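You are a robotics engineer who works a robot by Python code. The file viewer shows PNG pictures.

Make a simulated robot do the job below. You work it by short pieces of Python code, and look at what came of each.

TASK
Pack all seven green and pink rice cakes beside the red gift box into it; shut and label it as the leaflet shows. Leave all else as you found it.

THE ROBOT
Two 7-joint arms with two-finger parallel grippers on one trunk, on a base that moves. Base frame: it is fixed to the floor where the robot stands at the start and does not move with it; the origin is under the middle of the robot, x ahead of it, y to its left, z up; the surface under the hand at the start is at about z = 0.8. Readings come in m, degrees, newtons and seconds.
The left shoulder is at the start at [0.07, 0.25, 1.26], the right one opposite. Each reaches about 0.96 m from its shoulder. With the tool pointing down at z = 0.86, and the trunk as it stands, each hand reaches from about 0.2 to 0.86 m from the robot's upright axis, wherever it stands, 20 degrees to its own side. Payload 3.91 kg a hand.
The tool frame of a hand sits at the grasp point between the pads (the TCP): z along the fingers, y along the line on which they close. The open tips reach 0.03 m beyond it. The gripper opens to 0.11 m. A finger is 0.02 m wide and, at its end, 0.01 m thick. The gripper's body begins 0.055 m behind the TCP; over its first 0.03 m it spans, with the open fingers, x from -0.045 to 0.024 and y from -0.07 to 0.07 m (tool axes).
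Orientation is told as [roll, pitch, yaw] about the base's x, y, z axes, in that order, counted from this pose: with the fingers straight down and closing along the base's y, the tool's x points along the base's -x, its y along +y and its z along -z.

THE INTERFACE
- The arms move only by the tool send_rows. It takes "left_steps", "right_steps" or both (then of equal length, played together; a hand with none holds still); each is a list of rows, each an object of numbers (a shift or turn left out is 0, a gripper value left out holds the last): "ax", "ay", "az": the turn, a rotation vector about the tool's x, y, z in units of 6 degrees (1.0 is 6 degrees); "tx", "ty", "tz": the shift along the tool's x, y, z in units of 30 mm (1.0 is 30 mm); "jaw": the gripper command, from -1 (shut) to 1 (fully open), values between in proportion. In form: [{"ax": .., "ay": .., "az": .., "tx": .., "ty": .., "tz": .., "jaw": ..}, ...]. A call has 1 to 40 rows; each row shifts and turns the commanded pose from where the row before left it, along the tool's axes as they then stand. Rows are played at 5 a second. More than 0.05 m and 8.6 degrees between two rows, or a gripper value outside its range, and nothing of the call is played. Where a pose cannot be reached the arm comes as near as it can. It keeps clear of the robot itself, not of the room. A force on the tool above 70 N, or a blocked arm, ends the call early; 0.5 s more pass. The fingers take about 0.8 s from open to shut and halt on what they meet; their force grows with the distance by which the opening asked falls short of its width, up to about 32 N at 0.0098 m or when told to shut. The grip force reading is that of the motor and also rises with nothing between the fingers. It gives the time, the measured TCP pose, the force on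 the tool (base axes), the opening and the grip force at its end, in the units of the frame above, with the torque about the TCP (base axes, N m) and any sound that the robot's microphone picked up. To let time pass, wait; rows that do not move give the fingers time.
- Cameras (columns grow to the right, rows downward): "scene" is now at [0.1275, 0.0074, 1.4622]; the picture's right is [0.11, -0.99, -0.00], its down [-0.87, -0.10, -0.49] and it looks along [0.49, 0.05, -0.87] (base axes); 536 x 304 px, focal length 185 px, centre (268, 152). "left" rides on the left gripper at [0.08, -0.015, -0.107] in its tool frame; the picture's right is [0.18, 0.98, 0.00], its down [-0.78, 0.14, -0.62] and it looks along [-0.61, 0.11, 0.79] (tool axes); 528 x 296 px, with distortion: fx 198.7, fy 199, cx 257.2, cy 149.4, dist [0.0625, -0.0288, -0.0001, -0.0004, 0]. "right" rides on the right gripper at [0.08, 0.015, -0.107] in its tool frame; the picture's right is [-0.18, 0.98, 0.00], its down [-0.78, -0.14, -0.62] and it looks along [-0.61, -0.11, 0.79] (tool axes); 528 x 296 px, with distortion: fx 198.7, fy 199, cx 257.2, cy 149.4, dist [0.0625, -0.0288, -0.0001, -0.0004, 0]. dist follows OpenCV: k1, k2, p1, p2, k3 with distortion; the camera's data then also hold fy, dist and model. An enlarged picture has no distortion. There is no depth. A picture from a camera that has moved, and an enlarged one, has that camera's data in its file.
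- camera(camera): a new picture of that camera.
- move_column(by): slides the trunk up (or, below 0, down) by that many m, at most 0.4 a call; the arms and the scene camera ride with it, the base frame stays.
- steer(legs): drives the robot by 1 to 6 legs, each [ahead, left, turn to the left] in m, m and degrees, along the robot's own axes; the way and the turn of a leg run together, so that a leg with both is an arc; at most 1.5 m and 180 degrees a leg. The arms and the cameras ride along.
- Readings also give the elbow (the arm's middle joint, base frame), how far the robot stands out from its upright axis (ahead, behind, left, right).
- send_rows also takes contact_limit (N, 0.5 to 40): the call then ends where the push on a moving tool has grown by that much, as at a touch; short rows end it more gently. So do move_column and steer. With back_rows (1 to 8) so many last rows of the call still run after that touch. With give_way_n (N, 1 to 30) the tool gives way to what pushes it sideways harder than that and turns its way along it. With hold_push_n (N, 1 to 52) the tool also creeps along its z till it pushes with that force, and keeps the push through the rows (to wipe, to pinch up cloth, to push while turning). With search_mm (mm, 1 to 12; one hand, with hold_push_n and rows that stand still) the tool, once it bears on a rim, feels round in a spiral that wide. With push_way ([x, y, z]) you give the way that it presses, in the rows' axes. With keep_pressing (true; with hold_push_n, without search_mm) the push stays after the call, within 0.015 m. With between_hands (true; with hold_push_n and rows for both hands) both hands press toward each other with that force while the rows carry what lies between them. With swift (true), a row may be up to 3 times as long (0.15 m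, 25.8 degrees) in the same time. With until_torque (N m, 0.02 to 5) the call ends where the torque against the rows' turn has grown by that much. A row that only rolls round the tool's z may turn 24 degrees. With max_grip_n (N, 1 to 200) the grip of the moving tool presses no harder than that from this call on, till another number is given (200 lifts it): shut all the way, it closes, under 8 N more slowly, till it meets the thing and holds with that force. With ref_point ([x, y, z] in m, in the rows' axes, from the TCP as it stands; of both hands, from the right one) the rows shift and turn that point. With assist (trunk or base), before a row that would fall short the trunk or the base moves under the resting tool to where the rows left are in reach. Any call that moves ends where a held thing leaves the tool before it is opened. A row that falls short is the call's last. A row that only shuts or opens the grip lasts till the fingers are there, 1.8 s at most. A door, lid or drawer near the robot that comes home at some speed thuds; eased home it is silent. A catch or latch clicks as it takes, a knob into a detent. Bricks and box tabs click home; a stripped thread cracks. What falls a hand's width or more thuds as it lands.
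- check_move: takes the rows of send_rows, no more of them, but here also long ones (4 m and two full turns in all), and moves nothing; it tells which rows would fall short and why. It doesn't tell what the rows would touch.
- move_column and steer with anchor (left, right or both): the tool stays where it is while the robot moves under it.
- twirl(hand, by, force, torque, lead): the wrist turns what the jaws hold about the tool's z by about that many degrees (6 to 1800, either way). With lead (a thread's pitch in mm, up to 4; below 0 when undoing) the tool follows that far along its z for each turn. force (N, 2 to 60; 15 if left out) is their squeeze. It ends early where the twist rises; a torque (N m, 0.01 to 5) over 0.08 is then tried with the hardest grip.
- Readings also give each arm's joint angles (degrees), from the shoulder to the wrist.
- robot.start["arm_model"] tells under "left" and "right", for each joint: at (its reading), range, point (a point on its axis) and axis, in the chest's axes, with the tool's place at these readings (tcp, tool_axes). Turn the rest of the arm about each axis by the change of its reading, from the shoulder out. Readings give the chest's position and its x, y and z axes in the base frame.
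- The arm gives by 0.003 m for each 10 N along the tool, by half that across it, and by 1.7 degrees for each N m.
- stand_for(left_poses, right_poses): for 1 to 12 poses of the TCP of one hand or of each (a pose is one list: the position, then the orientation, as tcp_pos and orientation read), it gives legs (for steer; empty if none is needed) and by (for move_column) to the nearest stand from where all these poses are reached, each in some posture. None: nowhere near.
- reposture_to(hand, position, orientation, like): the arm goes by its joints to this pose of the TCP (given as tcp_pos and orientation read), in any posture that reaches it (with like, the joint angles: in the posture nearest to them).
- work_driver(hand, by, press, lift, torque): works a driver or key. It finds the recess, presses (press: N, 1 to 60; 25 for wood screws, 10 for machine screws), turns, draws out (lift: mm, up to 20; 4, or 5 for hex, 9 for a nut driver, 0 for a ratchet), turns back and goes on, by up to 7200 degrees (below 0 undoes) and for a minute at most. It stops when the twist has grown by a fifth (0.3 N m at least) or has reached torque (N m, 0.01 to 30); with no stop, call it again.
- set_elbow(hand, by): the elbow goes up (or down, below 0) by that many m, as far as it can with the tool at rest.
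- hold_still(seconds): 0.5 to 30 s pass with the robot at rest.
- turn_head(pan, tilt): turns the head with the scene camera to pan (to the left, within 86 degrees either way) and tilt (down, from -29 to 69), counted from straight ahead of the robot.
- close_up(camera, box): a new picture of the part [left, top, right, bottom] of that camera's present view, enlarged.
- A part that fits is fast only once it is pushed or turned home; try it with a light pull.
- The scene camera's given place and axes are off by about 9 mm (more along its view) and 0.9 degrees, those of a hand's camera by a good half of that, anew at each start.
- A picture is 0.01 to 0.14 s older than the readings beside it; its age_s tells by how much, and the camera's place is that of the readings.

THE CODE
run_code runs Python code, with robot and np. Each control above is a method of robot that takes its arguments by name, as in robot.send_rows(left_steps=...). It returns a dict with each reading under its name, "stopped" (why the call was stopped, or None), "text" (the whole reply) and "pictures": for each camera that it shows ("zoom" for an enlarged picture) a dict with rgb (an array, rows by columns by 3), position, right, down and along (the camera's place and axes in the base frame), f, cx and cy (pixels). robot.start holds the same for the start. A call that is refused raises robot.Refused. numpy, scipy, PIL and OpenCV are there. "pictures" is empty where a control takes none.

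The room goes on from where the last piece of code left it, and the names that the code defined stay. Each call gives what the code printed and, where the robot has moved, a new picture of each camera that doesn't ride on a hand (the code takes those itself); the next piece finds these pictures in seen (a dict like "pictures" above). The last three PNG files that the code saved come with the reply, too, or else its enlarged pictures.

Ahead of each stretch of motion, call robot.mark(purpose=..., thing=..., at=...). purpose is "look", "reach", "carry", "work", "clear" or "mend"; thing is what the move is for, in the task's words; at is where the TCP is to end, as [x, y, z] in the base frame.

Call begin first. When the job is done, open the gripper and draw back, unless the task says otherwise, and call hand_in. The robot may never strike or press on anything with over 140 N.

Request:
begin()

```text
The code runs in /workdir/runs/start0.
time_s: 0.0
left_tcp_pos: [0.5559, 0.1571, 0.9842]
left_orientation: [0.0, 0.2, 0.0]
left_ft_force: [-0.3, 0.0, 1.1]
left_torque: [0.01, 0.03, -0.01]
left_opening: 0.11
left_grasp_force: 0.0
left_joint angles: [47.6, 28.3, -46.3, 105.8, 56.6, -115.4, 55.2]
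left_elbow: [0.3444, 0.4259, 1.0269]
right_tcp_pos: [0.4515, -0.2175, 0.9954]
right_orientation: [0.0, 0.2, 0.1]
right_ft_force: [-0.1, -0.1, -0.6]
right_torque: [0.01, 0.01, 0.0]
right_opening: 0.1096
right_grasp_force: 0.0
right_joint angles: [51.1, 49.0, -57.2, 126.1, -109.5, 105.1, -112.8]
right_elbow: [0.2893, -0.5427, 1.0957]
trunk travel left (down, up): [-0.695, 0.245]
robot x, y, heading: [-0.001, 0.0014, 0.1]
stands out: [0.612, 0.29, 0.51, 0.622]
chest position: [0.0041, 0.0002, 1.2591]
chest axes: [[1.0, 0.0, -0.0036], [0.0, 1.0, 0.0004], [0.0036, -0.0004, 1.0]]
head pan, tilt: [6.3, 60.3]
at 0 s; pictures: scene
```

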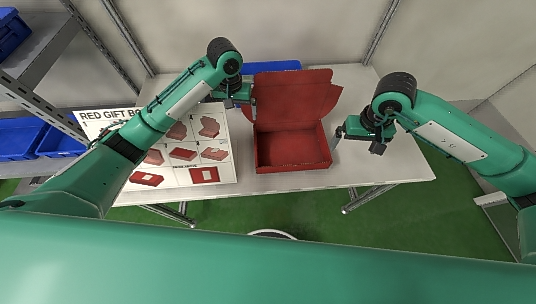

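```python
from PIL import Image
import json
print(robot.start.keys())
print(json.dumps(robot.start['arm_model'],default=str))
def save(p,name,scale=1):
    im=Image.fromarray(p['rgb'].astype('uint8'))
    if scale!=1: im=im.resize((int(im.width*scale),int(im.height*scale)),Image.LANCZOS)
    im.save(name)
r=robot.camera(camera='left'); L0=r['pictures']['left']; save(L0,'l0.png',2)
print({k:v for k,v in L0.items() if k!='rgb'})
r=robot.camera(camera='right'); R0=r['pictures']['right']; save(R0,'r0.png',2)
r=robot.close_up(camera='scene',box=[60,20,400,215]); print(r['text']); Z=r['pictures']['zoom']; save(Z,'z0.png'); print(Z['rgb'].shape,{k:v for k,v in Z.items() if k!='rgb'})
```

```text
dict_keys(['stopped', 'text', 'time_s', 'left_tcp_pos', 'left_orientation', 'left_ft_force', 'left_torque', 'left_opening', 'left_grasp_force', 'left_joint angles', 'left_elbow', 'right_tcp_pos', 'right_orientation', 'right_ft_force', 'right_torque', 'right_opening', 'right_grasp_force', 'right_joint angles', 'right_elbow', 'trunk travel left (down, up)', 'robot x, y, heading', 'stands out', 'chest position', 'chest axes', 'head pan, tilt', 'pictures', 'arm_model'])
{"left": {"at": [47.64, 28.34, -46.34, 105.79, 56.63, -115.35, 55.18], "range": [[-66.0, 170.0], [-23.0, 147.0], [-147.0, 147.0], [2.0, 144.0], [-164.0, 164.0], [-115.0, 115.0], [-172.0, 172.0]], "point": [[0.0655, 0.1749, 0.0005], [0.0655, 0.2505, 0.0005], [0.1438, 0.3074, -0.0704], [0.3408, 0.4275, -0.2303], [0.418, 0.3454, -0.189], [0.5472, 0.1588, -0.0804], [0.5475, 0.1587, -0.1354]], "axis": [[0.0, -1.0, 0.0004], [0.6712, 0.0003, 0.7413], [-0.6525, -0.4744, 0.5909], [-0.2427, -0.6079, -0.756], [-0.5133, 0.7417, -0.4317], [-0.821, -0.571, -0.0049], [-0.0062, 0.0004, 1.0]], "slides": [false, false, false, false, false, false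, false], "tcp": [0.5484, 0.1587, -0.2704], "tool_axes": [[-1.0, 0.0001, -0.0062], [0.0001, 1.0, -0.0004], [0.0062, -0.0004, -1.0]]}, "right": {"at": [51.12, 48.95, -57.22, 126.06, -109.48, 105.12, -112.76], "range": [[-66.0, 170.0], [-23.0, 147.0], [-147.0, 147.0], [2.0, 144.0], [-164.0, 164.0], [-115.0, 115.0], [-172.0, 172.0]], "point": [[0.0655, -0.1739, 0.0006], [0.0655, -0.2495, 0.0007], [0.127, -0.34, -0.0485], [0.2872, -0.5402, -0.1628], [0.3493, -0.4405, -0.1381], [0.4429, -0.2164, -0.072], [0.4432, -0.2165, -0.127]], "axis": [[0.0, -1.0, 0.0004], [-0.6249, -0.0003, -0.7807], [0.5127, -0.7543, -0.4101], [0.2067, -0.3552, 0.9117], [0.3719, 0.8904, 0.2626], [-0.9221, 0.3869, -0.0061], [0.0063, -0.0007, -1.0]], "slides": [false, false, false, false, false, false, false], "tcp": [0.4441, -0.2166, -0.262], "tool_axes": [[-1.0, 0.0001, -0.0063], [0.0001, 1.0, -0.0007], [0.0063, -0.0007, -1.0]]}}
{'position': array([0.4755, 0.1446, 1.0925]), 'right': array([-1.783e-01,  9.840e-01,  4.000e-04]), 'down': array([0.7765, 0.1405, 0.6142]), 'along': array([ 0.6042,  0.1099, -0.7892]), 'f': 198.7, 'cx': 257.2, 'cy': 149.4, 'fy': 199.0, 'dist': array([ 0.0625, -0.0288, -0.0001, -0.0004,  0.    ]), 'model': 'radial', 'age_s': 0.034}
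1.56 times; it has an f, cx and cy of its own
(304, 536, 3) {'position': array([0.1275, 0.0074, 1.4622]), 'right': array([ 1.103e-01, -9.939e-01, -8.000e-04]), 'down': array([-0.8655, -0.0957, -0.4916]), 'along': array([ 0.4885,  0.0549, -0.8708]), 'f': 288.0, 'cx': 327.2, 'cy': 205.8, 'age_s': 0.027}
at 0 s; pictures: l0.png, r0.png, z0.png
```

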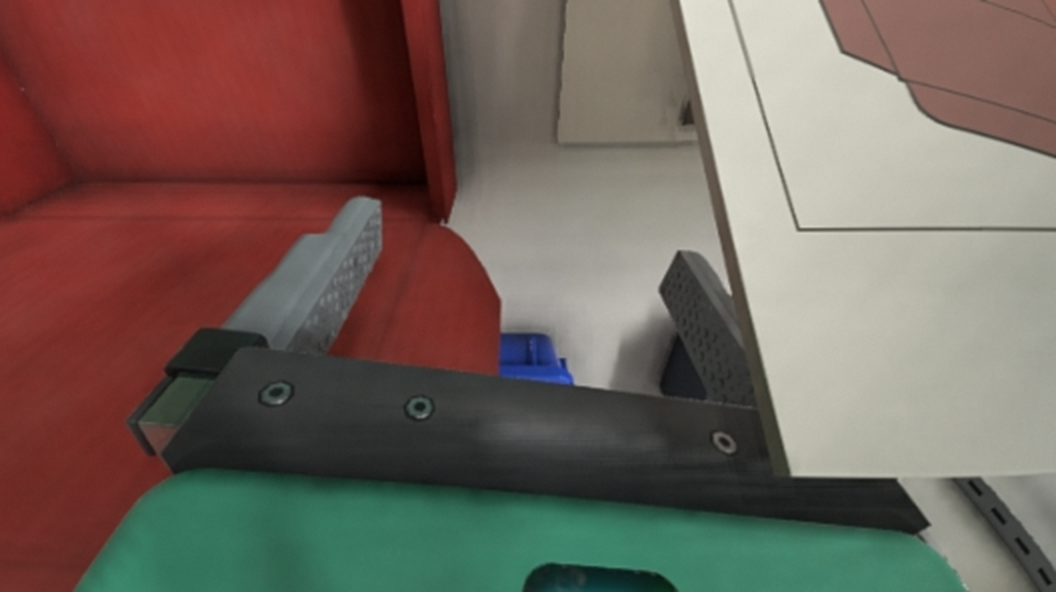

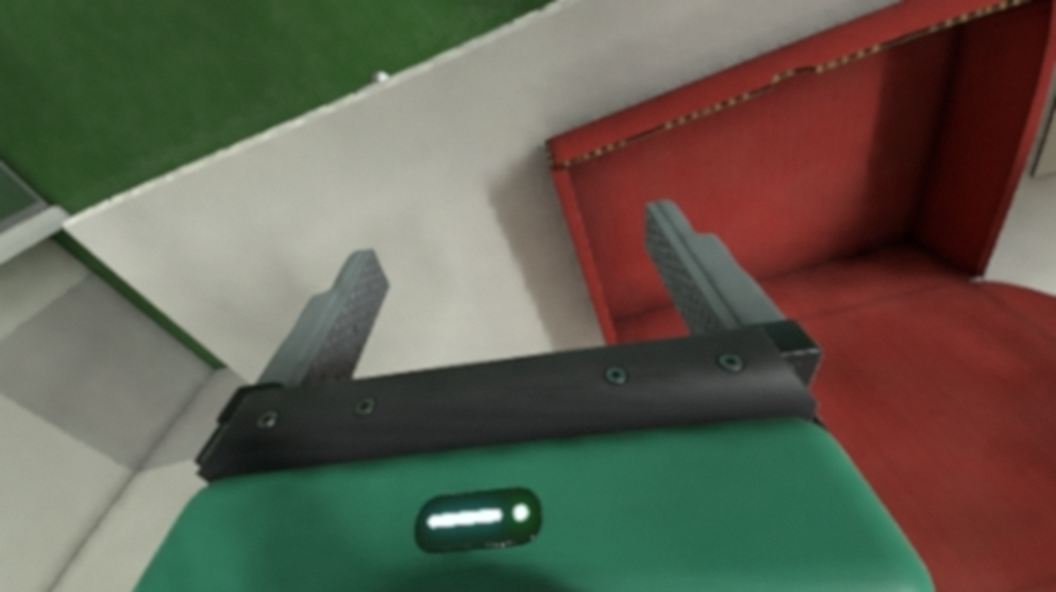

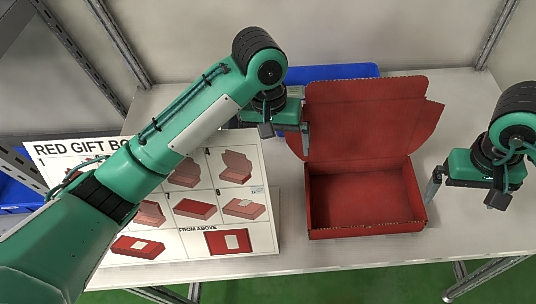

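```python
def zoom(box,name,cam='scene',scale=2):
    r=robot.close_up(camera=cam,box=box); Z=r['pictures']['zoom']; save(Z,name,scale); return Z
Z1=zoom([120,100,245,195],'z1.png')
Z2=zoom([230,50,360,185],'z2.png')
Z3=zoom([60,50,240,160],'z3.png')
```

```text
at 0 s; pictures: z1.png, z2.png, z3.png
```

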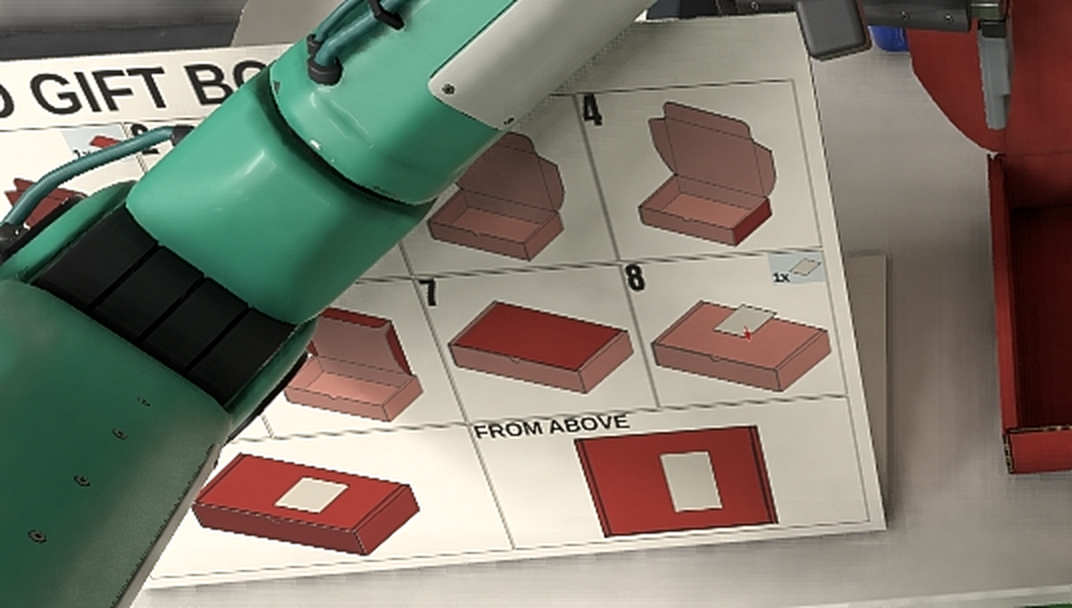

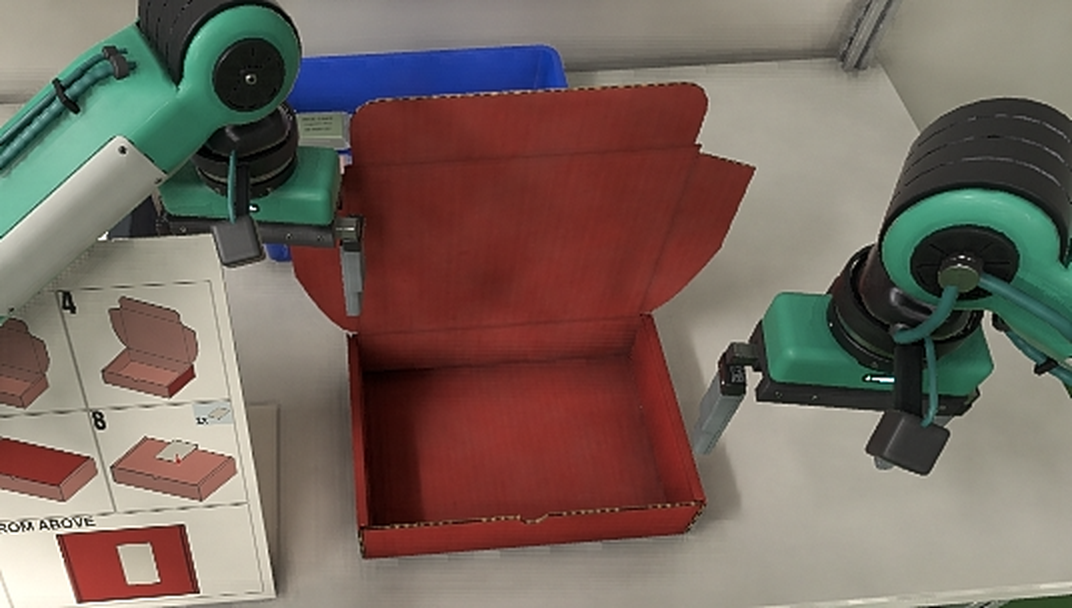

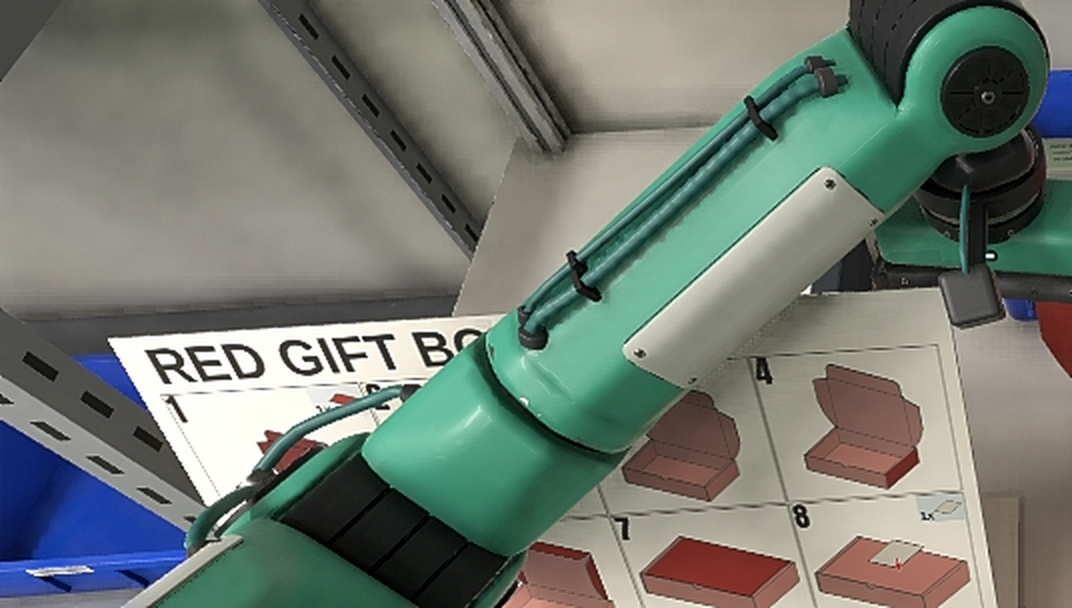

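```python
Z1=zoom([195,55,285,110],'z1.png')
Z2=zoom([145,115,235,170],'z2.png')
Z3=zoom([245,105,345,180],'z3.png')
```

```text
at 0 s; pictures: z1.png, z2.png, z3.png
```

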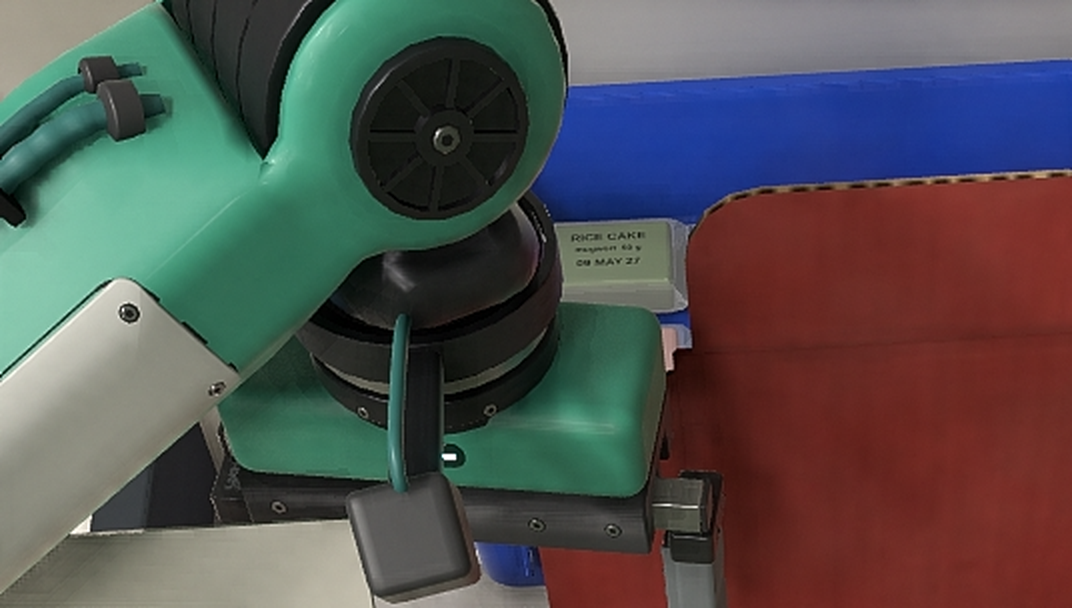

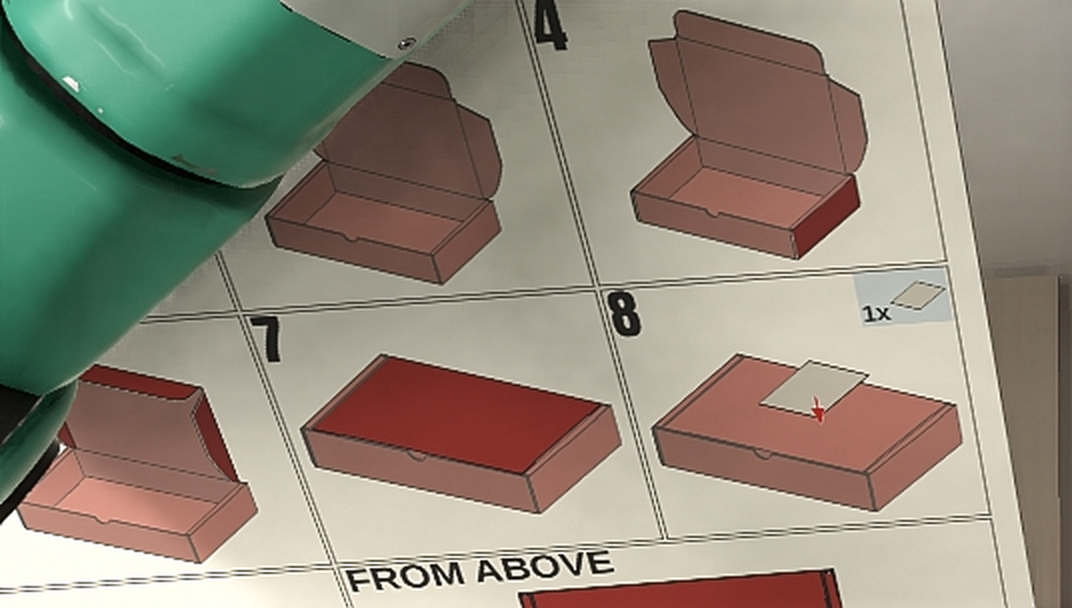

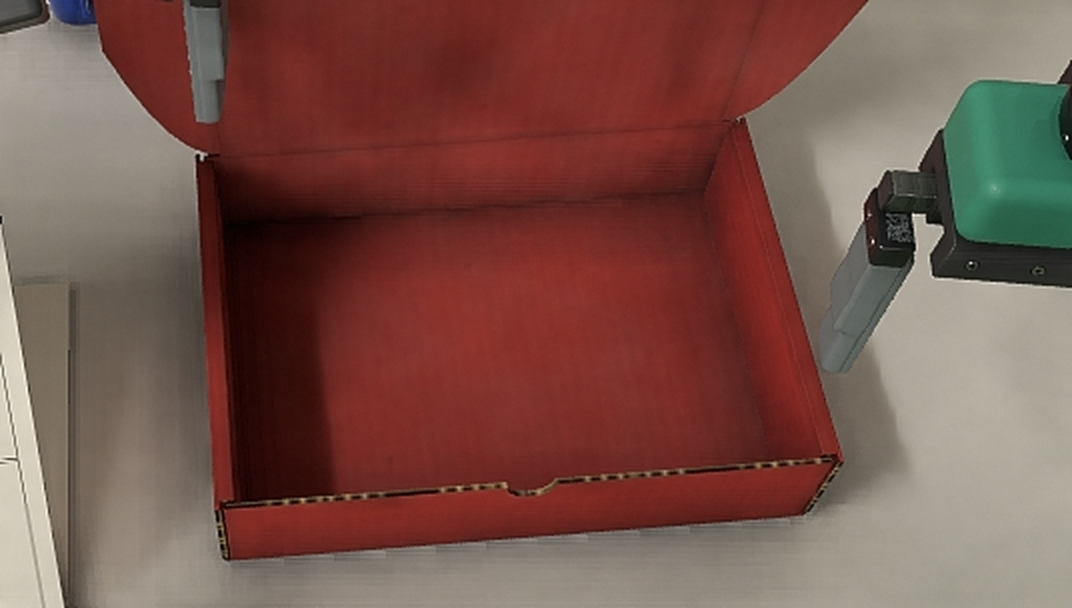

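```python
import cv2
from scipy.spatial.transform import Rotation as Rot
np.set_printoptions(precision=4,suppress=True,linewidth=160)
def ray(p,u,v,s=1):
    u=(u+0.5)/s-0.5 if s!=1 else u; v=(v+0.5)/s-0.5 if s!=1 else v
    fy=p.get('fy',p['f'])
    if p.get('dist') is not None:
        K=np.array([[p['f'],0,p['cx']],[0,fy,p['cy']],[0,0,1.]])
        x,y=cv2.undistortPoints(np.array([[[u,v]]],float),K,np.array(p['dist'],float))[0,0]
    else: x,y=(u-p['cx'])/p['f'],(v-p['cy'])/fy
    d=np.array(p['along'])+x*np.array(p['right'])+y*np.array(p['down'])
    return np.array(p['position']),d/np.linalg.norm(d)
def onz(p,u,v,z,s=2):
    o,d=ray(p,u,v,s); return o+d*(z-o[2])/d[2]
def tri(*obs):
    A=np.zeros((3,3));b=np.zeros(3);rs=[]
    for p,u,v,s in obs:
        o,d=ray(p,u,v,s);M=np.eye(3)-np.outer(d,d);A+=M;b+=M@o;rs.append((o,M))
    X=np.linalg.solve(A,b); return X,np.array([np.linalg.norm(M@(X-o)) for o,M in rs])
def proj(p,X,s=2):
    X=np.array(X,float)-np.array(p['position']); z=X@np.array(p['along']);x=X@np.array(p['right'])/z;y=X@np.array(p['down'])/z
    if p.get('dist') is not None:
        k=p['dist'];r2=x*x+y*y;f=1+k[0]*r2+k[1]*r2*r2
        x,y=x*f+2*k[2]*x*y+k[3]*(r2+2*x*x),y*f+k[2]*(r2+2*y*y)+2*k[3]*x*y
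    return np.array([(x*p['f']+p['cx']+.5)*s-.5,(y*p.get('fy',p['f'])+p['cy']+.5)*s-.5])
Zb=Z3
print('bottom FL',onz(Zb,225,559,0.8),'FR',onz(Zb,808,513,0.8))
for z in (0.85,0.86):
  print(z,'top FL',onz(Zb,217,505,z),'FR',onz(Zb,843,459,z),'BL',onz(Zb,196,156,z),'BR',onz(Zb,747,118,z))
print('FR top',tri((Zb,843,459,2),(R0,546,142,2)))
print('BL top',tri((Zb,196,156,2),(R0,985,277,2),(L0,447,222,2)))
Za=zoom([230,50,360,185],'z2.png')
Zl=zoom([60,90,250,200],'z1.png')
print('leaflet top right',tri((Za,213,236,2),(L0,787,476,2)))
print('leaflet bottom right',onz(Za,274,596,0.8))
```

```text
bottom FL [0.3977 0.0823 0.8   ] FR [ 0.4524 -0.1946  0.8   ]
0.85 top FL [0.4027 0.0839 0.85  ] FR [ 0.4569 -0.1966  0.85  ] BL [0.5961 0.1227 0.85  ] BR [ 0.6522 -0.1589  0.85  ]
0.86 top FL [0.3982 0.0826 0.86  ] FR [ 0.4515 -0.1932  0.86  ] BL [0.5885 0.1208 0.86  ] BR [ 0.6436 -0.1562  0.86  ]
FR top (array([ 0.4499, -0.1961,  0.8564]), array([0.0038, 0.0038]))
BL top (array([0.6103, 0.1226, 0.8394]), array([0.0055, 0.0048, 0.0016]))
leaflet top right (array([0.5022, 0.1772, 1.0705]), array([0.005, 0.005]))
leaflet bottom right [0.356  0.1519 0.8   ]
at 0 s; pictures: z2.png, z1.png
```

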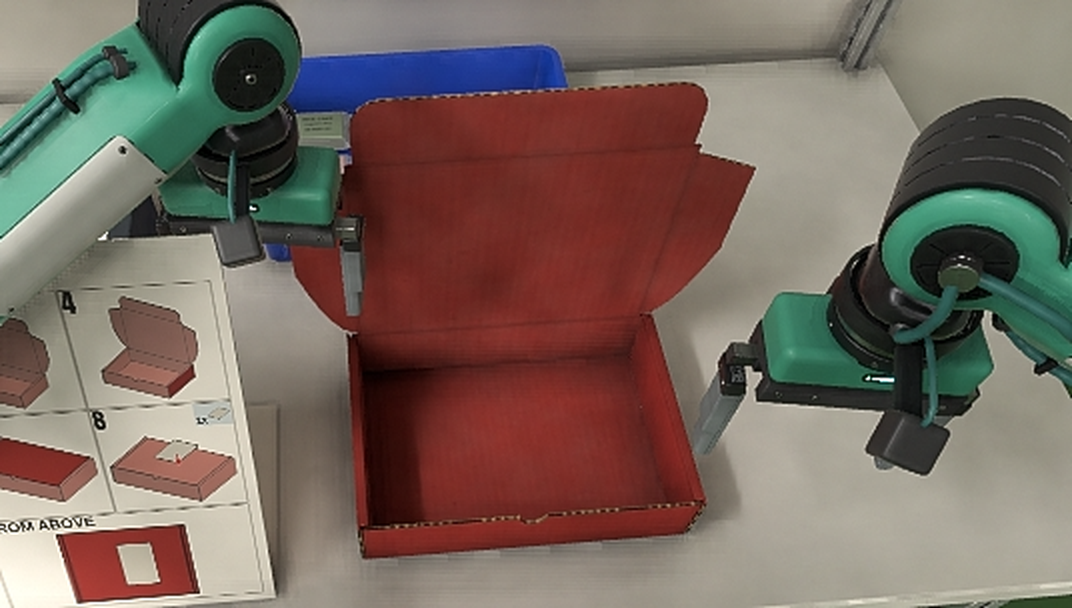

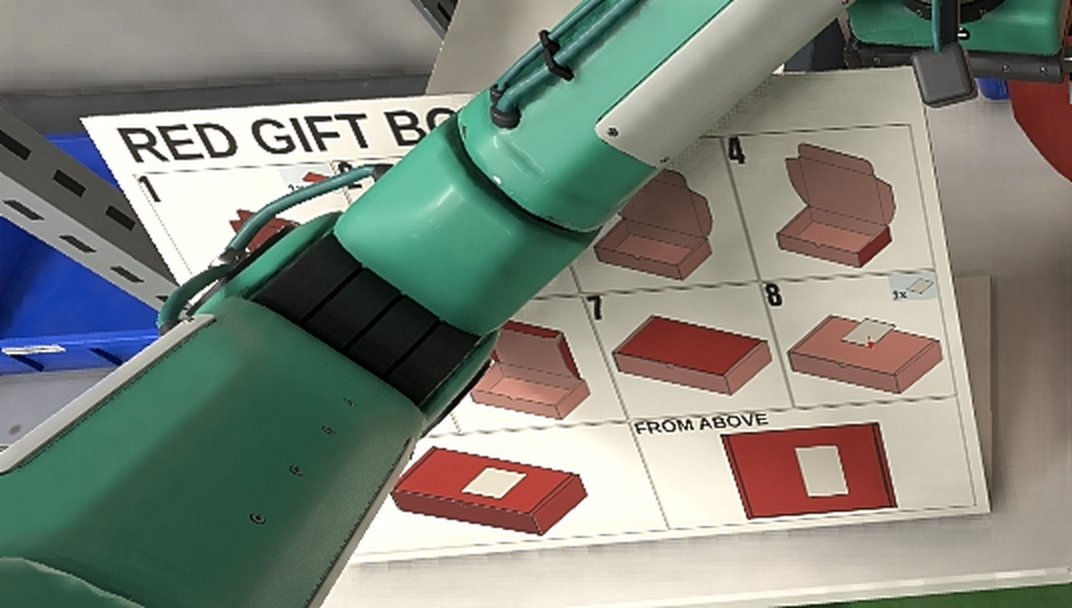

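```python
def hitplane(p,u,v,P0,n,s=2):
    o,d=ray(p,u,v,s); return o+d*((np.array(P0)-o)@n)/(d@n)
th=np.radians(11.1); ex=np.array([np.cos(th),np.sin(th),0]); ey=np.array([-np.sin(th),np.cos(th),0]); ez=np.array([0,0,1.])
BR=onz(Za,645,316,0.855); BL=onz(Za,357,333,0.855); print(BL,BR,np.linalg.norm(BL-BR))
for nm,(u,v) in dict(crease_R=(697,146),top_R=(708,92)).items():
    X=hitplane(Za,u,v,BR,ey); d=X-BR; print(nm,X,np.linalg.norm(d),np.degrees(np.arctan2(d@ez,d@ex)))
for a in (50,55,60,65,70):
    n=-np.sin(np.radians(a))*ex+np.cos(np.radians(a))*ez
    pts=[hitplane(Za,u,v,BR,n) for u,v in [(697,146),(352,167),(690,84),(755,168),(722,246)]]
    print(a,[np.round([(X-BR)@ey,(X-BR)@(np.cos(np.radians(a))*ex+np.sin(np.radians(a))*ez)],3) for X in pts],pts[2])
S0=robot.start['pictures']['scene']
for nm,(u,v) in dict(tabFR=(436,179),tabFL=(112,206),tabBR=(371,63),tabBL=(146,78)).items(): print(nm,onz(S0,u,v,0.8,1))
for z in (0.84,0.87,0.9): print('bin far right',onz(Za,555,44,z),'near left',onz(Za,268,255,z-0.04))
print('cake',onz(Za,322,128,0.83))
```

```text
[0.5951 0.1132 0.855 ] [ 0.6441 -0.1497  0.855 ] 0.26747589310513825
crease_R [ 0.6607 -0.1465  1.0333] 0.1791247017088316 84.55991666708796
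top_R [ 0.6727 -0.1441  1.0706] 0.21752346890735083 82.28515567426307
50 [array([-0.039,  0.146]), array([0.26 , 0.145]), array([-0.03 ,  0.195]), array([-0.093,  0.125]), array([-0.068,  0.059])] [ 0.7732 -0.1551  1.0048]
55 [array([-0.034,  0.147]), array([0.26 , 0.146]), array([-0.024,  0.195]), array([-0.088,  0.126]), array([-0.066,  0.06 ])] [ 0.7586 -0.1514  1.0151]
60 [array([-0.029,  0.148]), array([0.26 , 0.148]), array([-0.017,  0.197]), array([-0.083,  0.128]), array([-0.064,  0.062])] [ 0.744  -0.1477  1.0255]
65 [array([-0.024,  0.152]), array([0.26 , 0.151]), array([-0.011,  0.2  ]), array([-0.077,  0.131]), array([-0.061,  0.064])] [ 0.729  -0.144   1.0361]
70 [array([-0.019,  0.156]), array([0.26 , 0.155]), array([-0.004,  0.204]), array([-0.072,  0.135]), array([-0.059,  0.066])] [ 0.7134 -0.14    1.0471]
tabFR [ 0.452  -0.5985  0.8   ]
tabFL [0.2204 0.5733 0.8   ]
tabBR [ 1.137  -0.4657  0.8   ]
tabBL [0.8773 0.7448 0.8   ]
bin far right [ 1.0627 -0.0569  0.84  ] near left [0.7301 0.2317 0.8   ]
bin far right [ 1.0176 -0.0538  0.87  ] near left [0.7028 0.2216 0.83  ]
bin far right [ 0.9725 -0.0507  0.9   ] near left [0.6755 0.2114 0.86  ]
cake [0.8973 0.1986 0.83  ]
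at 0 s; pictures: none, as the robot has not moved
```

```python
from scipy.spatial.transform import Slerp
R00=np.diag([-1.,1,-1])
def ori2R(o): return Rot.from_euler('xyz',o,degrees=True).as_matrix()@R00
def R2ori(R): return Rot.from_matrix(R@R00).as_euler('xyz',degrees=True)
ST=dict(robot.start)
def upd(r):
    for k,v in r.items():
        if k not in('pictures','text'): ST[k]=v
    return r
def pose(h): return np.array(ST[h+'_tcp_pos'],float),ori2R(ST[h+'_orientation'])
def show(r=None):
    if r is not None: print('stopped:',r['stopped']); 
    for h in('left','right'):
        print(h,ST[h+'_tcp_pos'],ST[h+'_orientation'],'F',ST[h+'_ft_force'],'open',ST[h+'_opening'],'g',ST[h+'_grasp_force'],'elb',ST[h+'_elbow'],'q',ST[h+'_joint angles'])
    if r is not None:
        for ln in r['text'].split('\n'):
            if not ln.startswith(('left_','right_','trunk travel','chest axes','stands out','head pan','time_s','chest pos')): print('  |',ln)
def dense(wps,blend=0.04,ds=0.002):
    # wps: list of (pos,R); rounded corners
    P=[np.array(w[0],float) for w in wps]; Rs=[w[1] for w in wps]
    L=[max(np.linalg.norm(P[i+1]-P[i]),np.linalg.norm(Rot.from_matrix(Rs[i].T@Rs[i+1]).as_rotvec())*0.33,1e-6) for i in range(len(P)-1)]
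    S=np.r_[0,np.cumsum(L)]; sl=Slerp(S,Rot.from_matrix(np.array(Rs)))
    def lin(s): 
        s=min(max(s,0),S[-1]); return np.array([np.interp(s,S,[p[k] for p in P]) for k in range(3)])
    def f(s):
        s=min(max(s,0),S[-1]); p=lin(s); R=sl(s).as_matrix()
        for i in range(1,len(P)-1):
            bl=blend[i-1] if hasattr(blend,'__len__') else blend
            b=min(bl,L[i-1]*0.5,L[i]*0.5)
            if b>1e-5 and abs(s-S[i])<b:
                t=(s-S[i]+b)/(2*b); p=(1-t)**2*lin(S[i]-b)+2*t*(1-t)*P[i]+t*t*lin(S[i]+b)
        return p,R
    return f,S
def prof(total,v,n=None,ramp=2):
    if n is None: n=max(1,int(np.ceil(total/v+ramp*0.8))) if total>v*0.4 else 1
    w=np.array([min(1,(i+1)/(ramp+1),(n-i)/(ramp+1)) for i in range(n)])
    while total*w.max()/w.sum()>v*1.001:
        n+=1; w=np.array([min(1,(i+1)/(ramp+1),(n-i)/(ramp+1)) for i in range(n)])
    return np.cumsum(w)/w.sum()*total
def torows(start,poses,jaws=None):
    p,R=start; rows=[]
    for i,(q,Q) in enumerate(poses):
        t=R.T@(q-p)/0.03; a=np.degrees(Rot.from_matrix(R.T@Q).as_rotvec())/6
        row=dict(tx=float(t[0]),ty=float(t[1]),tz=float(t[2]),ax=float(a[0]),ay=float(a[1]),az=float(a[2]))
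        if jaws is not None and jaws[i] is not None: row['jaw']=float(jaws[i])
        rows.append(row); p,R=q,Q
    return rows
def w2j(w): return float(np.clip(w/0.055-1,-1,1))
def plan(h,wps,v=0.04,blend=0.04,n=None,jaw=None,jaw_at=0.0,start=None,ramp=2):
    st=start or pose(h)
    f,S=dense([st]+list(wps),blend); ss=prof(S[-1],v,n,ramp); poses=[f(s) for s in ss]
    jaws=None
    if jaw is not None: jaws=[w2j(jaw) if s>=jaw_at*S[-1]-1e-9 else None for s in ss]
    return torows(st,poses,jaws),poses
def go(h,wps,v=0.04,blend=0.04,jaw=None,jaw_at=0.0,ramp=2,quiet=False,**kw):
    rows,_=plan(h,wps,v,blend,None,jaw,jaw_at,None,ramp)
    for i in range(0,len(rows),40):
        r=upd(robot.send_rows(**{h+'_steps':rows[i:i+40]},**kw))
        if r['stopped']: break
    if not quiet: show(r)
    return r
def plan2(lw,rw,v=0.04,blend=0.04,ljaw=None,rjaw=None,ramp=2,jaw_at=0.0):
    n=max(len(plan('left',lw,v,blend,ramp=ramp)[0]),len(plan('right',rw,v,blend,ramp=ramp)[0]))
    return plan('left',lw,v,blend,n,ljaw,jaw_at,ramp=ramp)[0],plan('right',rw,v,blend,n,rjaw,jaw_at,ramp=ramp)[0]
def go2(lw,rw,v=0.04,blend=0.04,ljaw=None,rjaw=None,ramp=2,jaw_at=0.0,**kw):
    a,b=plan2(lw,rw,v,blend,ljaw,rjaw,ramp,jaw_at)
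    for i in range(0,len(a),40):
        r=upd(robot.send_rows(left_steps=a[i:i+40],right_steps=b[i:i+40],**kw))
        if r['stopped']: break
    show(r); return r
def chk(h,wps,**k):
    rows,_=plan(h,wps,**k); r=robot.check_move(**{h+'_steps':rows[:40]}); print(len(rows),r['text']); return r
def cam(c,name=None,scale=2):
    r=robot.camera(camera=c); p=r['pictures'][c]
    if name: save(p,name,scale)
    return p
AM=robot.start['arm_model']
def fk(h,q,chest=None,axes=None):
    m=AM[h]; T=np.eye(4); pts=[]; axs=[]
    for i in range(7):
        a=np.array(m['axis'][i]);a=a/np.linalg.norm(a);p=np.array(m['point'][i])
        pts.append(T[:3,:3]@p+T[:3,3]); axs.append(T[:3,:3]@a)
        Ri=Rot.from_rotvec(a*np.radians(q[i]-m['at'][i])).as_matrix(); Ti=np.eye(4);Ti[:3,:3]=Ri;Ti[:3,3]=p-Ri@p; T=T@Ti
    tcp=T[:3,:3]@np.array(m['tcp'])+T[:3,3]; R=T[:3,:3]@np.array(m['tool_axes']).T
    c=np.array(ST['chest position'] if chest is None else chest); A=np.array(ST['chest axes']).T if axes is None else axes
    return c+A@tcp,A@R,np.array([c+A@p for p in pts]),np.array([A@a for a in axs])
print(fk('left',ST['left_joint angles'])[:3])
print('base front',[onz(S0,270,230,z,1) for z in (0.2,0.3,0.4)])
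chk('left',[([0.556,0.157,1.13],ori2R([0,0,0])),([0.64,0.22,1.22],ori2R([0,0,11]))])
Zz=zoom([150,160,420,260],'z1.png')
```

```text
(array([0.5514, 0.1589, 0.9867]), array([[-1.    , -0.0002,  0.0022],
       [-0.0002,  1.    ,  0.    ],
       [-0.0022,  0.    , -1.    ]]), array([[0.0696, 0.1751, 1.2594],
       [0.0696, 0.2507, 1.2595],
       [0.1476, 0.3076, 1.1882],
       [0.344 , 0.4275, 1.0275],
       [0.4213, 0.3455, 1.0685],
       [0.5509, 0.1589, 1.1767],
       [0.551 , 0.1588, 1.1217]]))
base front [array([0.2729, 0.0118, 0.2   ]), array([0.2613, 0.0114, 0.3   ]), array([0.2498, 0.0111, 0.4   ])]
10 every row is in reach
at 0 s; pictures: scene, z1.png
```

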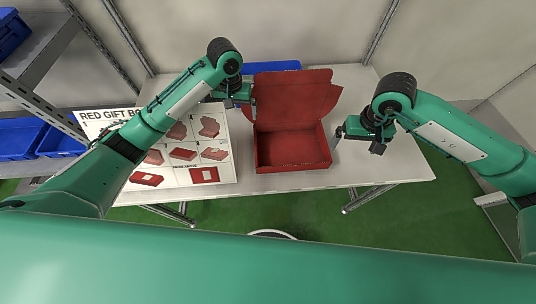

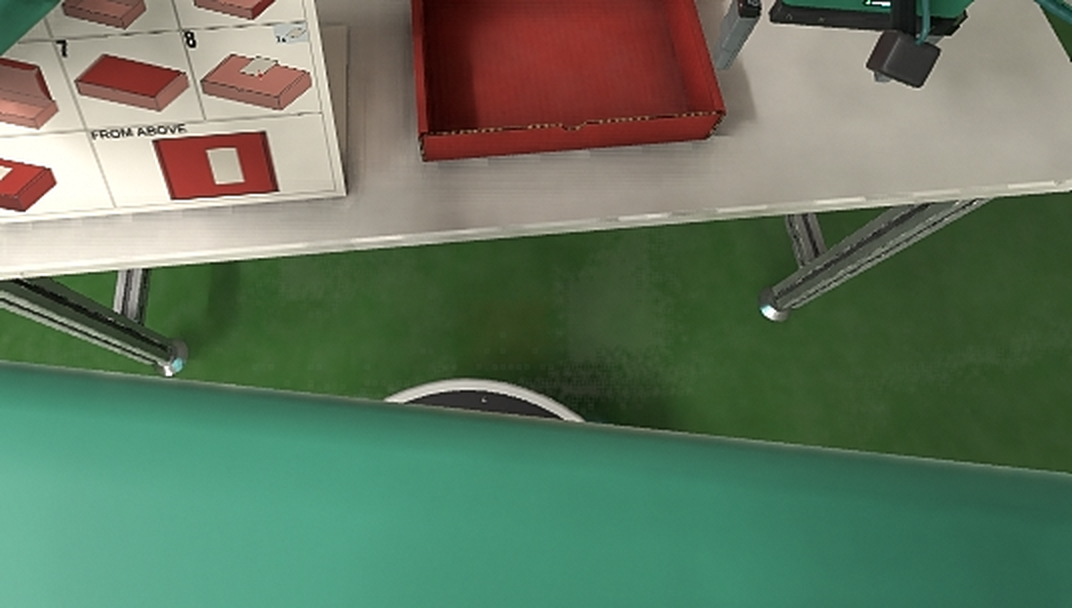

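```python
robot.mark(purpose='reach',thing='rice cakes behind the lid of the red gift box',at=[0.556,0.157,1.184])
r=upd(robot.move_column(by=0.2)); show(r)
L1=cam('left','l1.png'); R1=cam('right','r1.png')
S1=cam('scene')
Z1=zoom([110,70,350,205],'z1.png')
```

```text
stopped: None
left [0.5561, 0.1589, 1.1845] [0.1, 0.3, 0.0] F [0.7, 0.2, 0.6] open 0.11 g 0.1 elb [0.3468, 0.4282, 1.2271] q [47.6, 28.4, -46.4, 105.8, 56.6, -115.3, 55.2]
right [0.4504, -0.2175, 1.1943] [0.0, 0.2, 0.1] F [-0.1, -1.3, -0.1] open 0.1096 g 0.0 elb [0.2904, -0.5406, 1.2962] q [51.0, 49.0, -57.2, 126.1, -109.5, 105.1, -112.7]
  | robot x, y, heading: [-0.001, 0.0014, 0.1]
at 3 s; pictures: scene, l1.png, r1.png, z1.png
```

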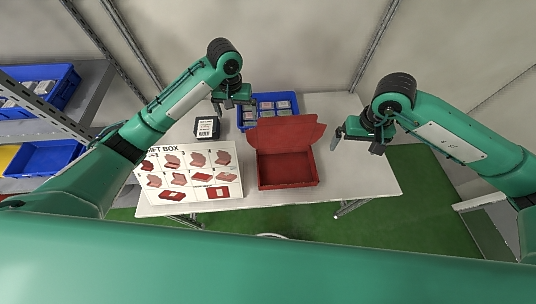

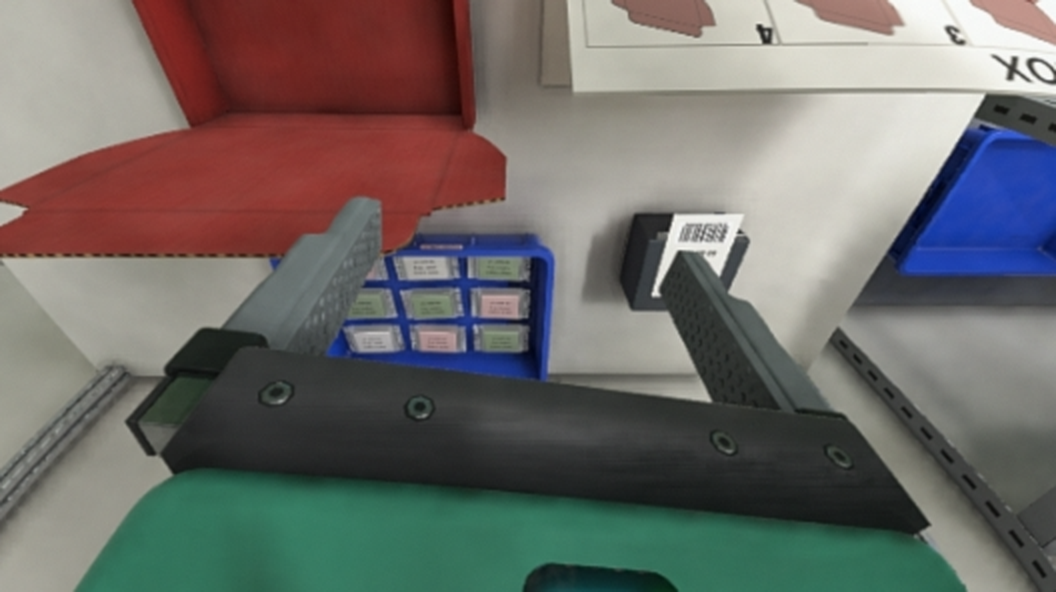

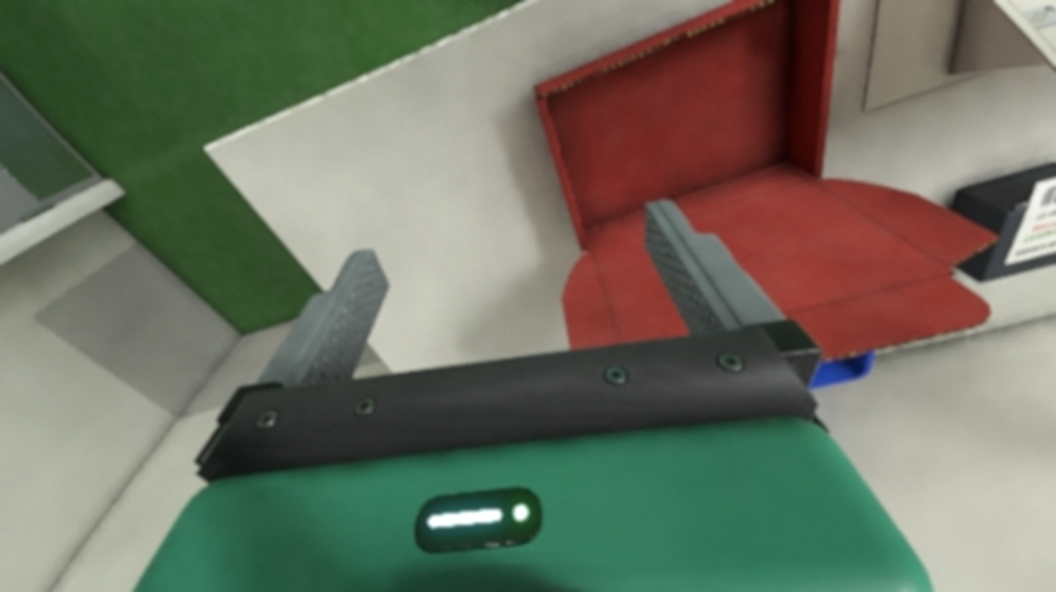

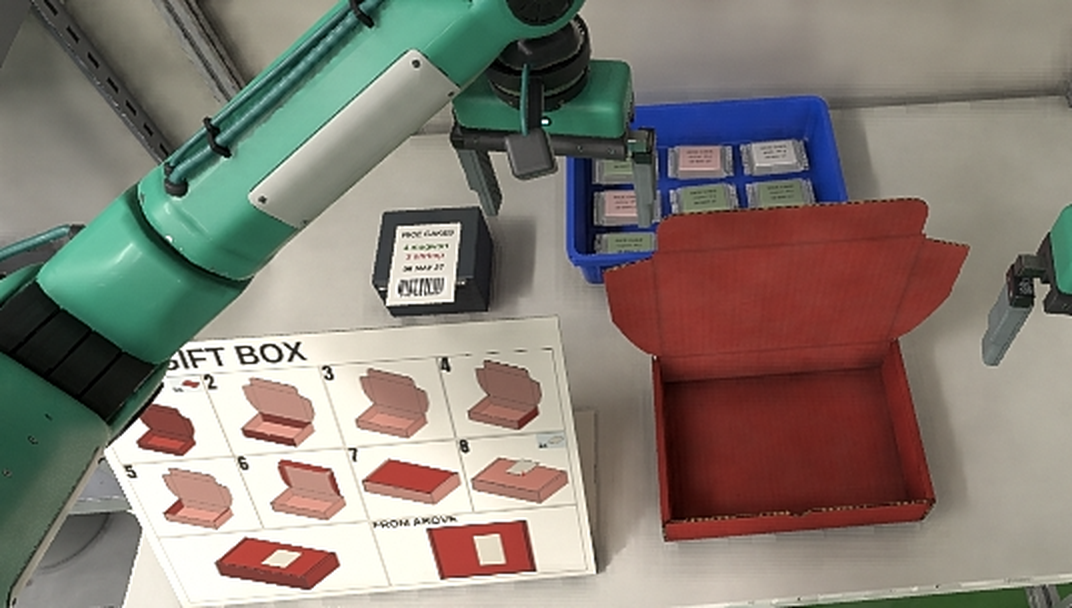

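```python
ZA=zoom([130,140,245,205],'z1.png')
ZB=zoom([180,105,240,150],'z2.png')
ZC=zoom([165,110,290,195],'z3.png','left')
```

```text
at 3 s; pictures: z1.png, z2.png, z3.png
```

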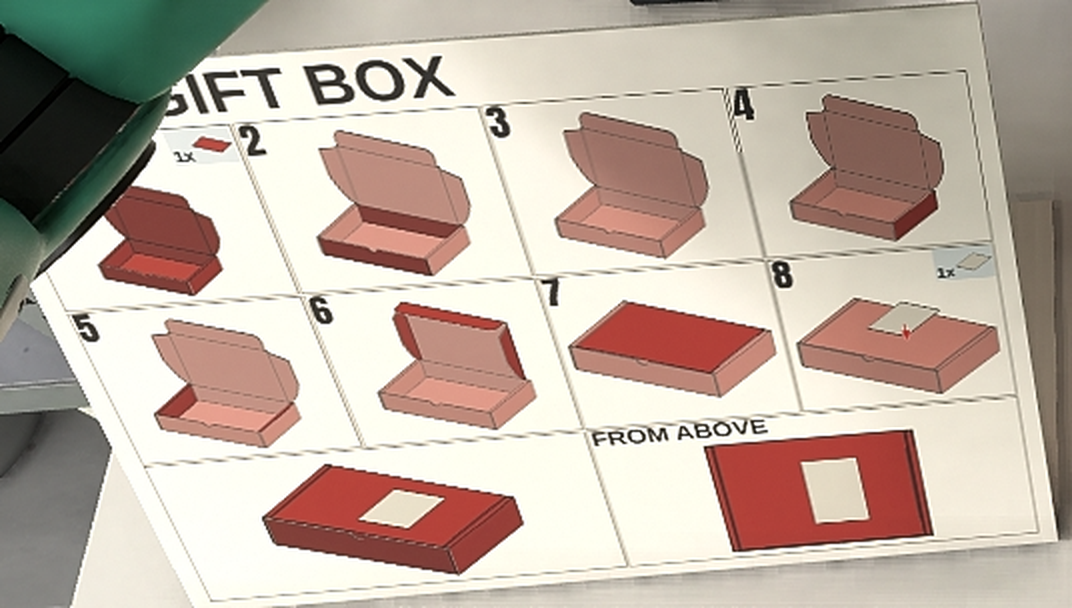

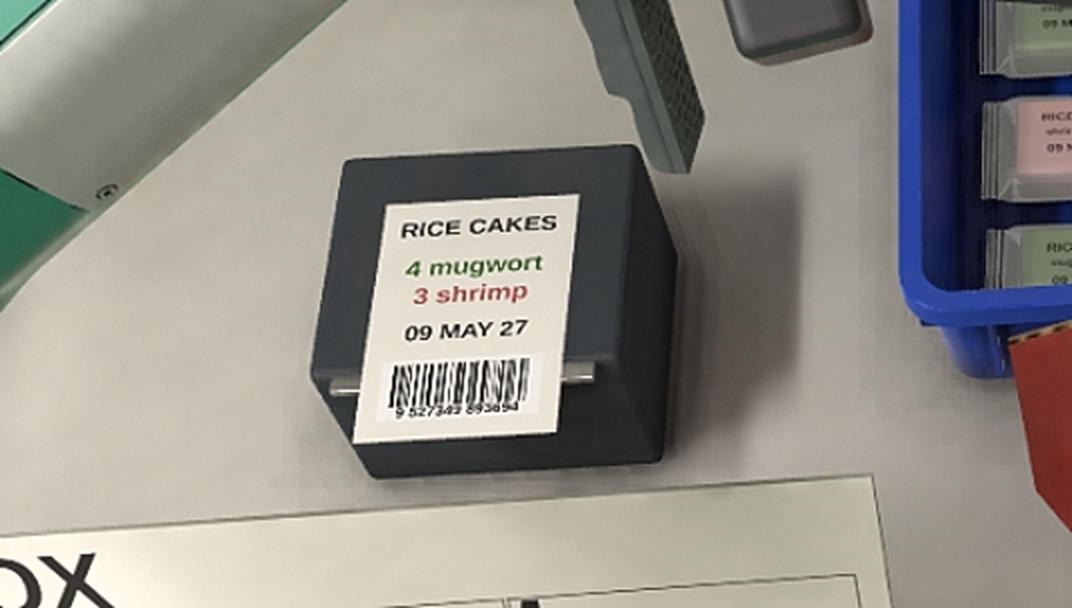

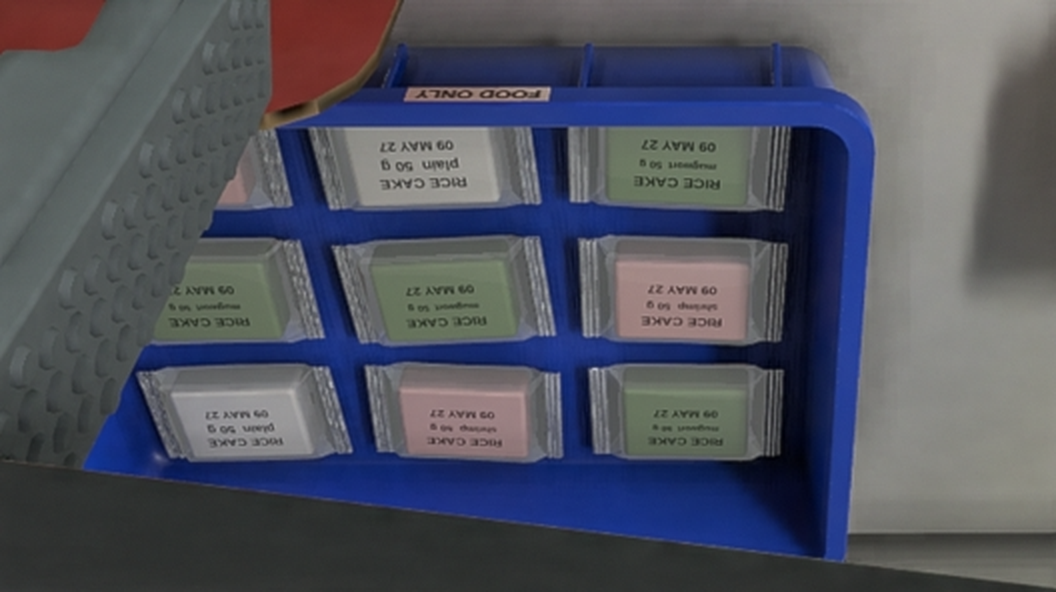

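```python
ZD=zoom([228,85,318,137],'z1.png')
ZE=zoom([295,95,395,165],'z2.png','left')
ZF=zoom([155,165,245,205],'z3.png')
```

```text
at 3 s; pictures: z1.png, z2.png, z3.png
```

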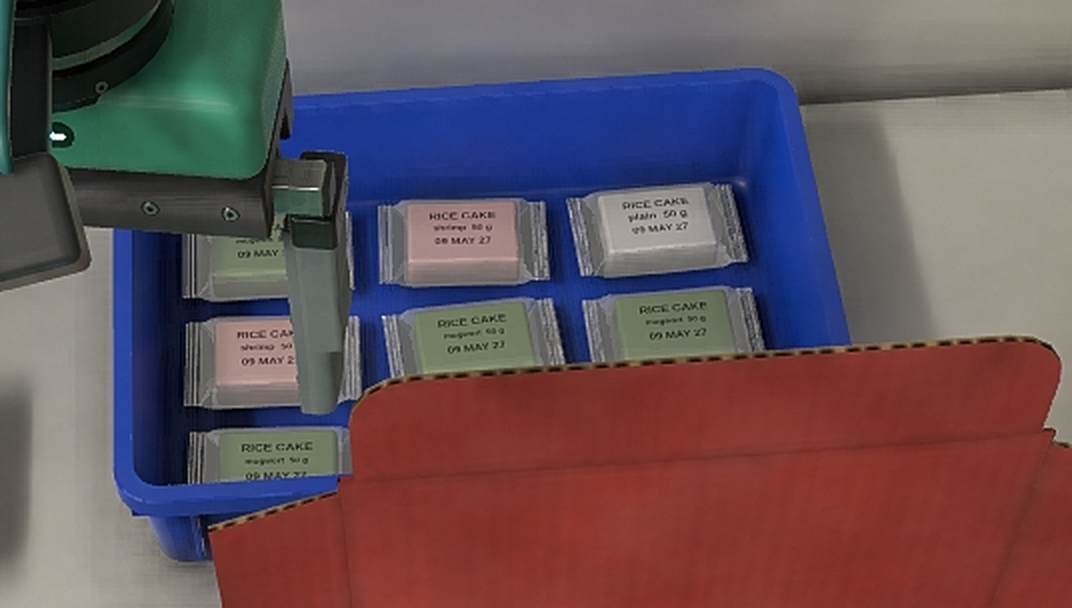

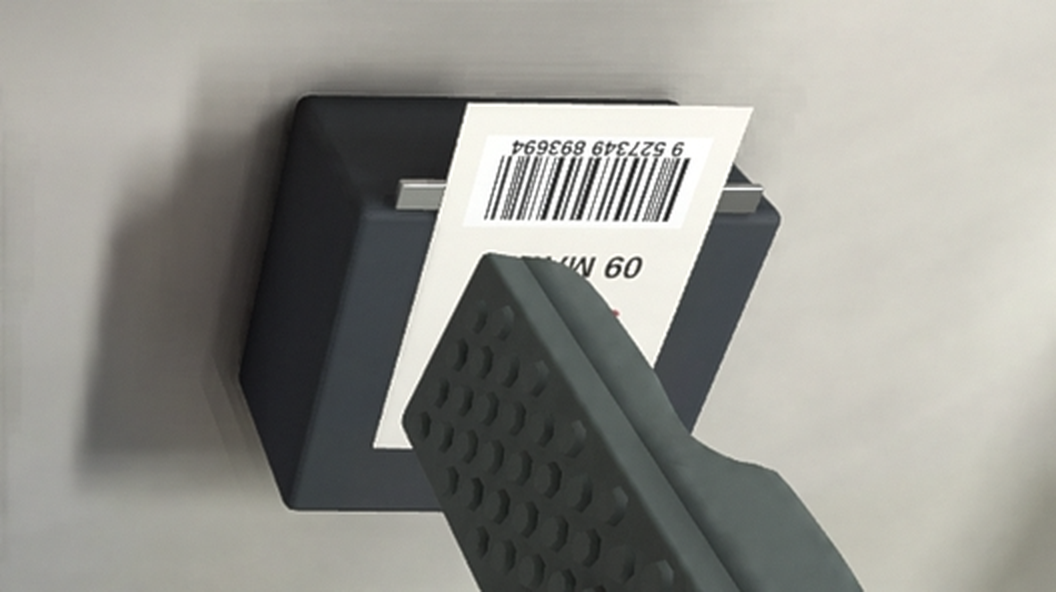

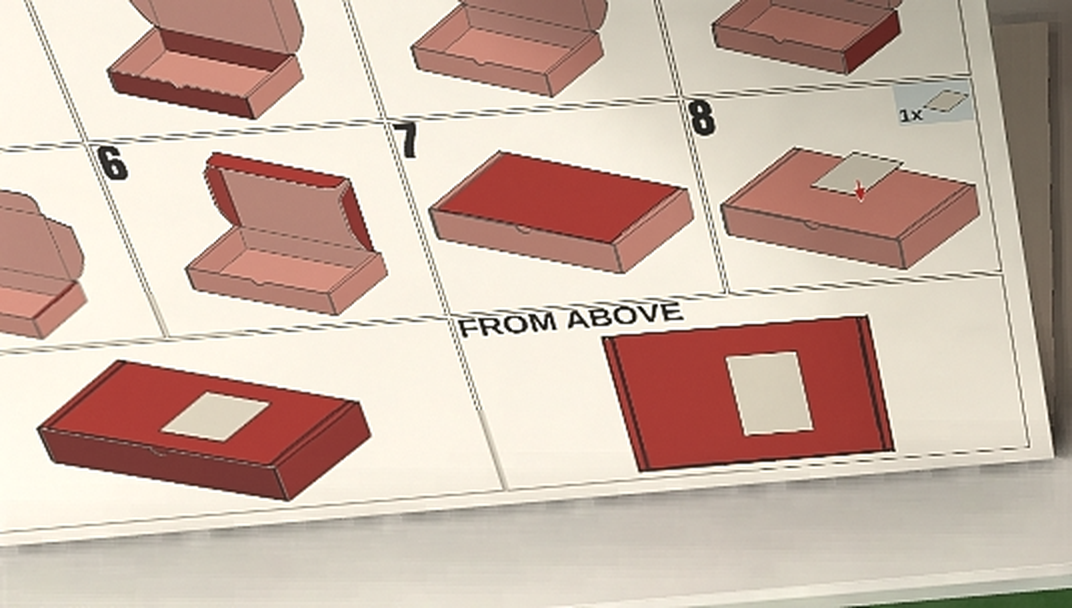

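```python
ZG=zoom([238,108,332,196],'z1.png')
ZH=zoom([0,0,270,135],'z2.png','left')
ZI=zoom([255,0,510,185],'z3.png','right')
```

```text
at 3 s; pictures: z1.png, z2.png, z3.png
```

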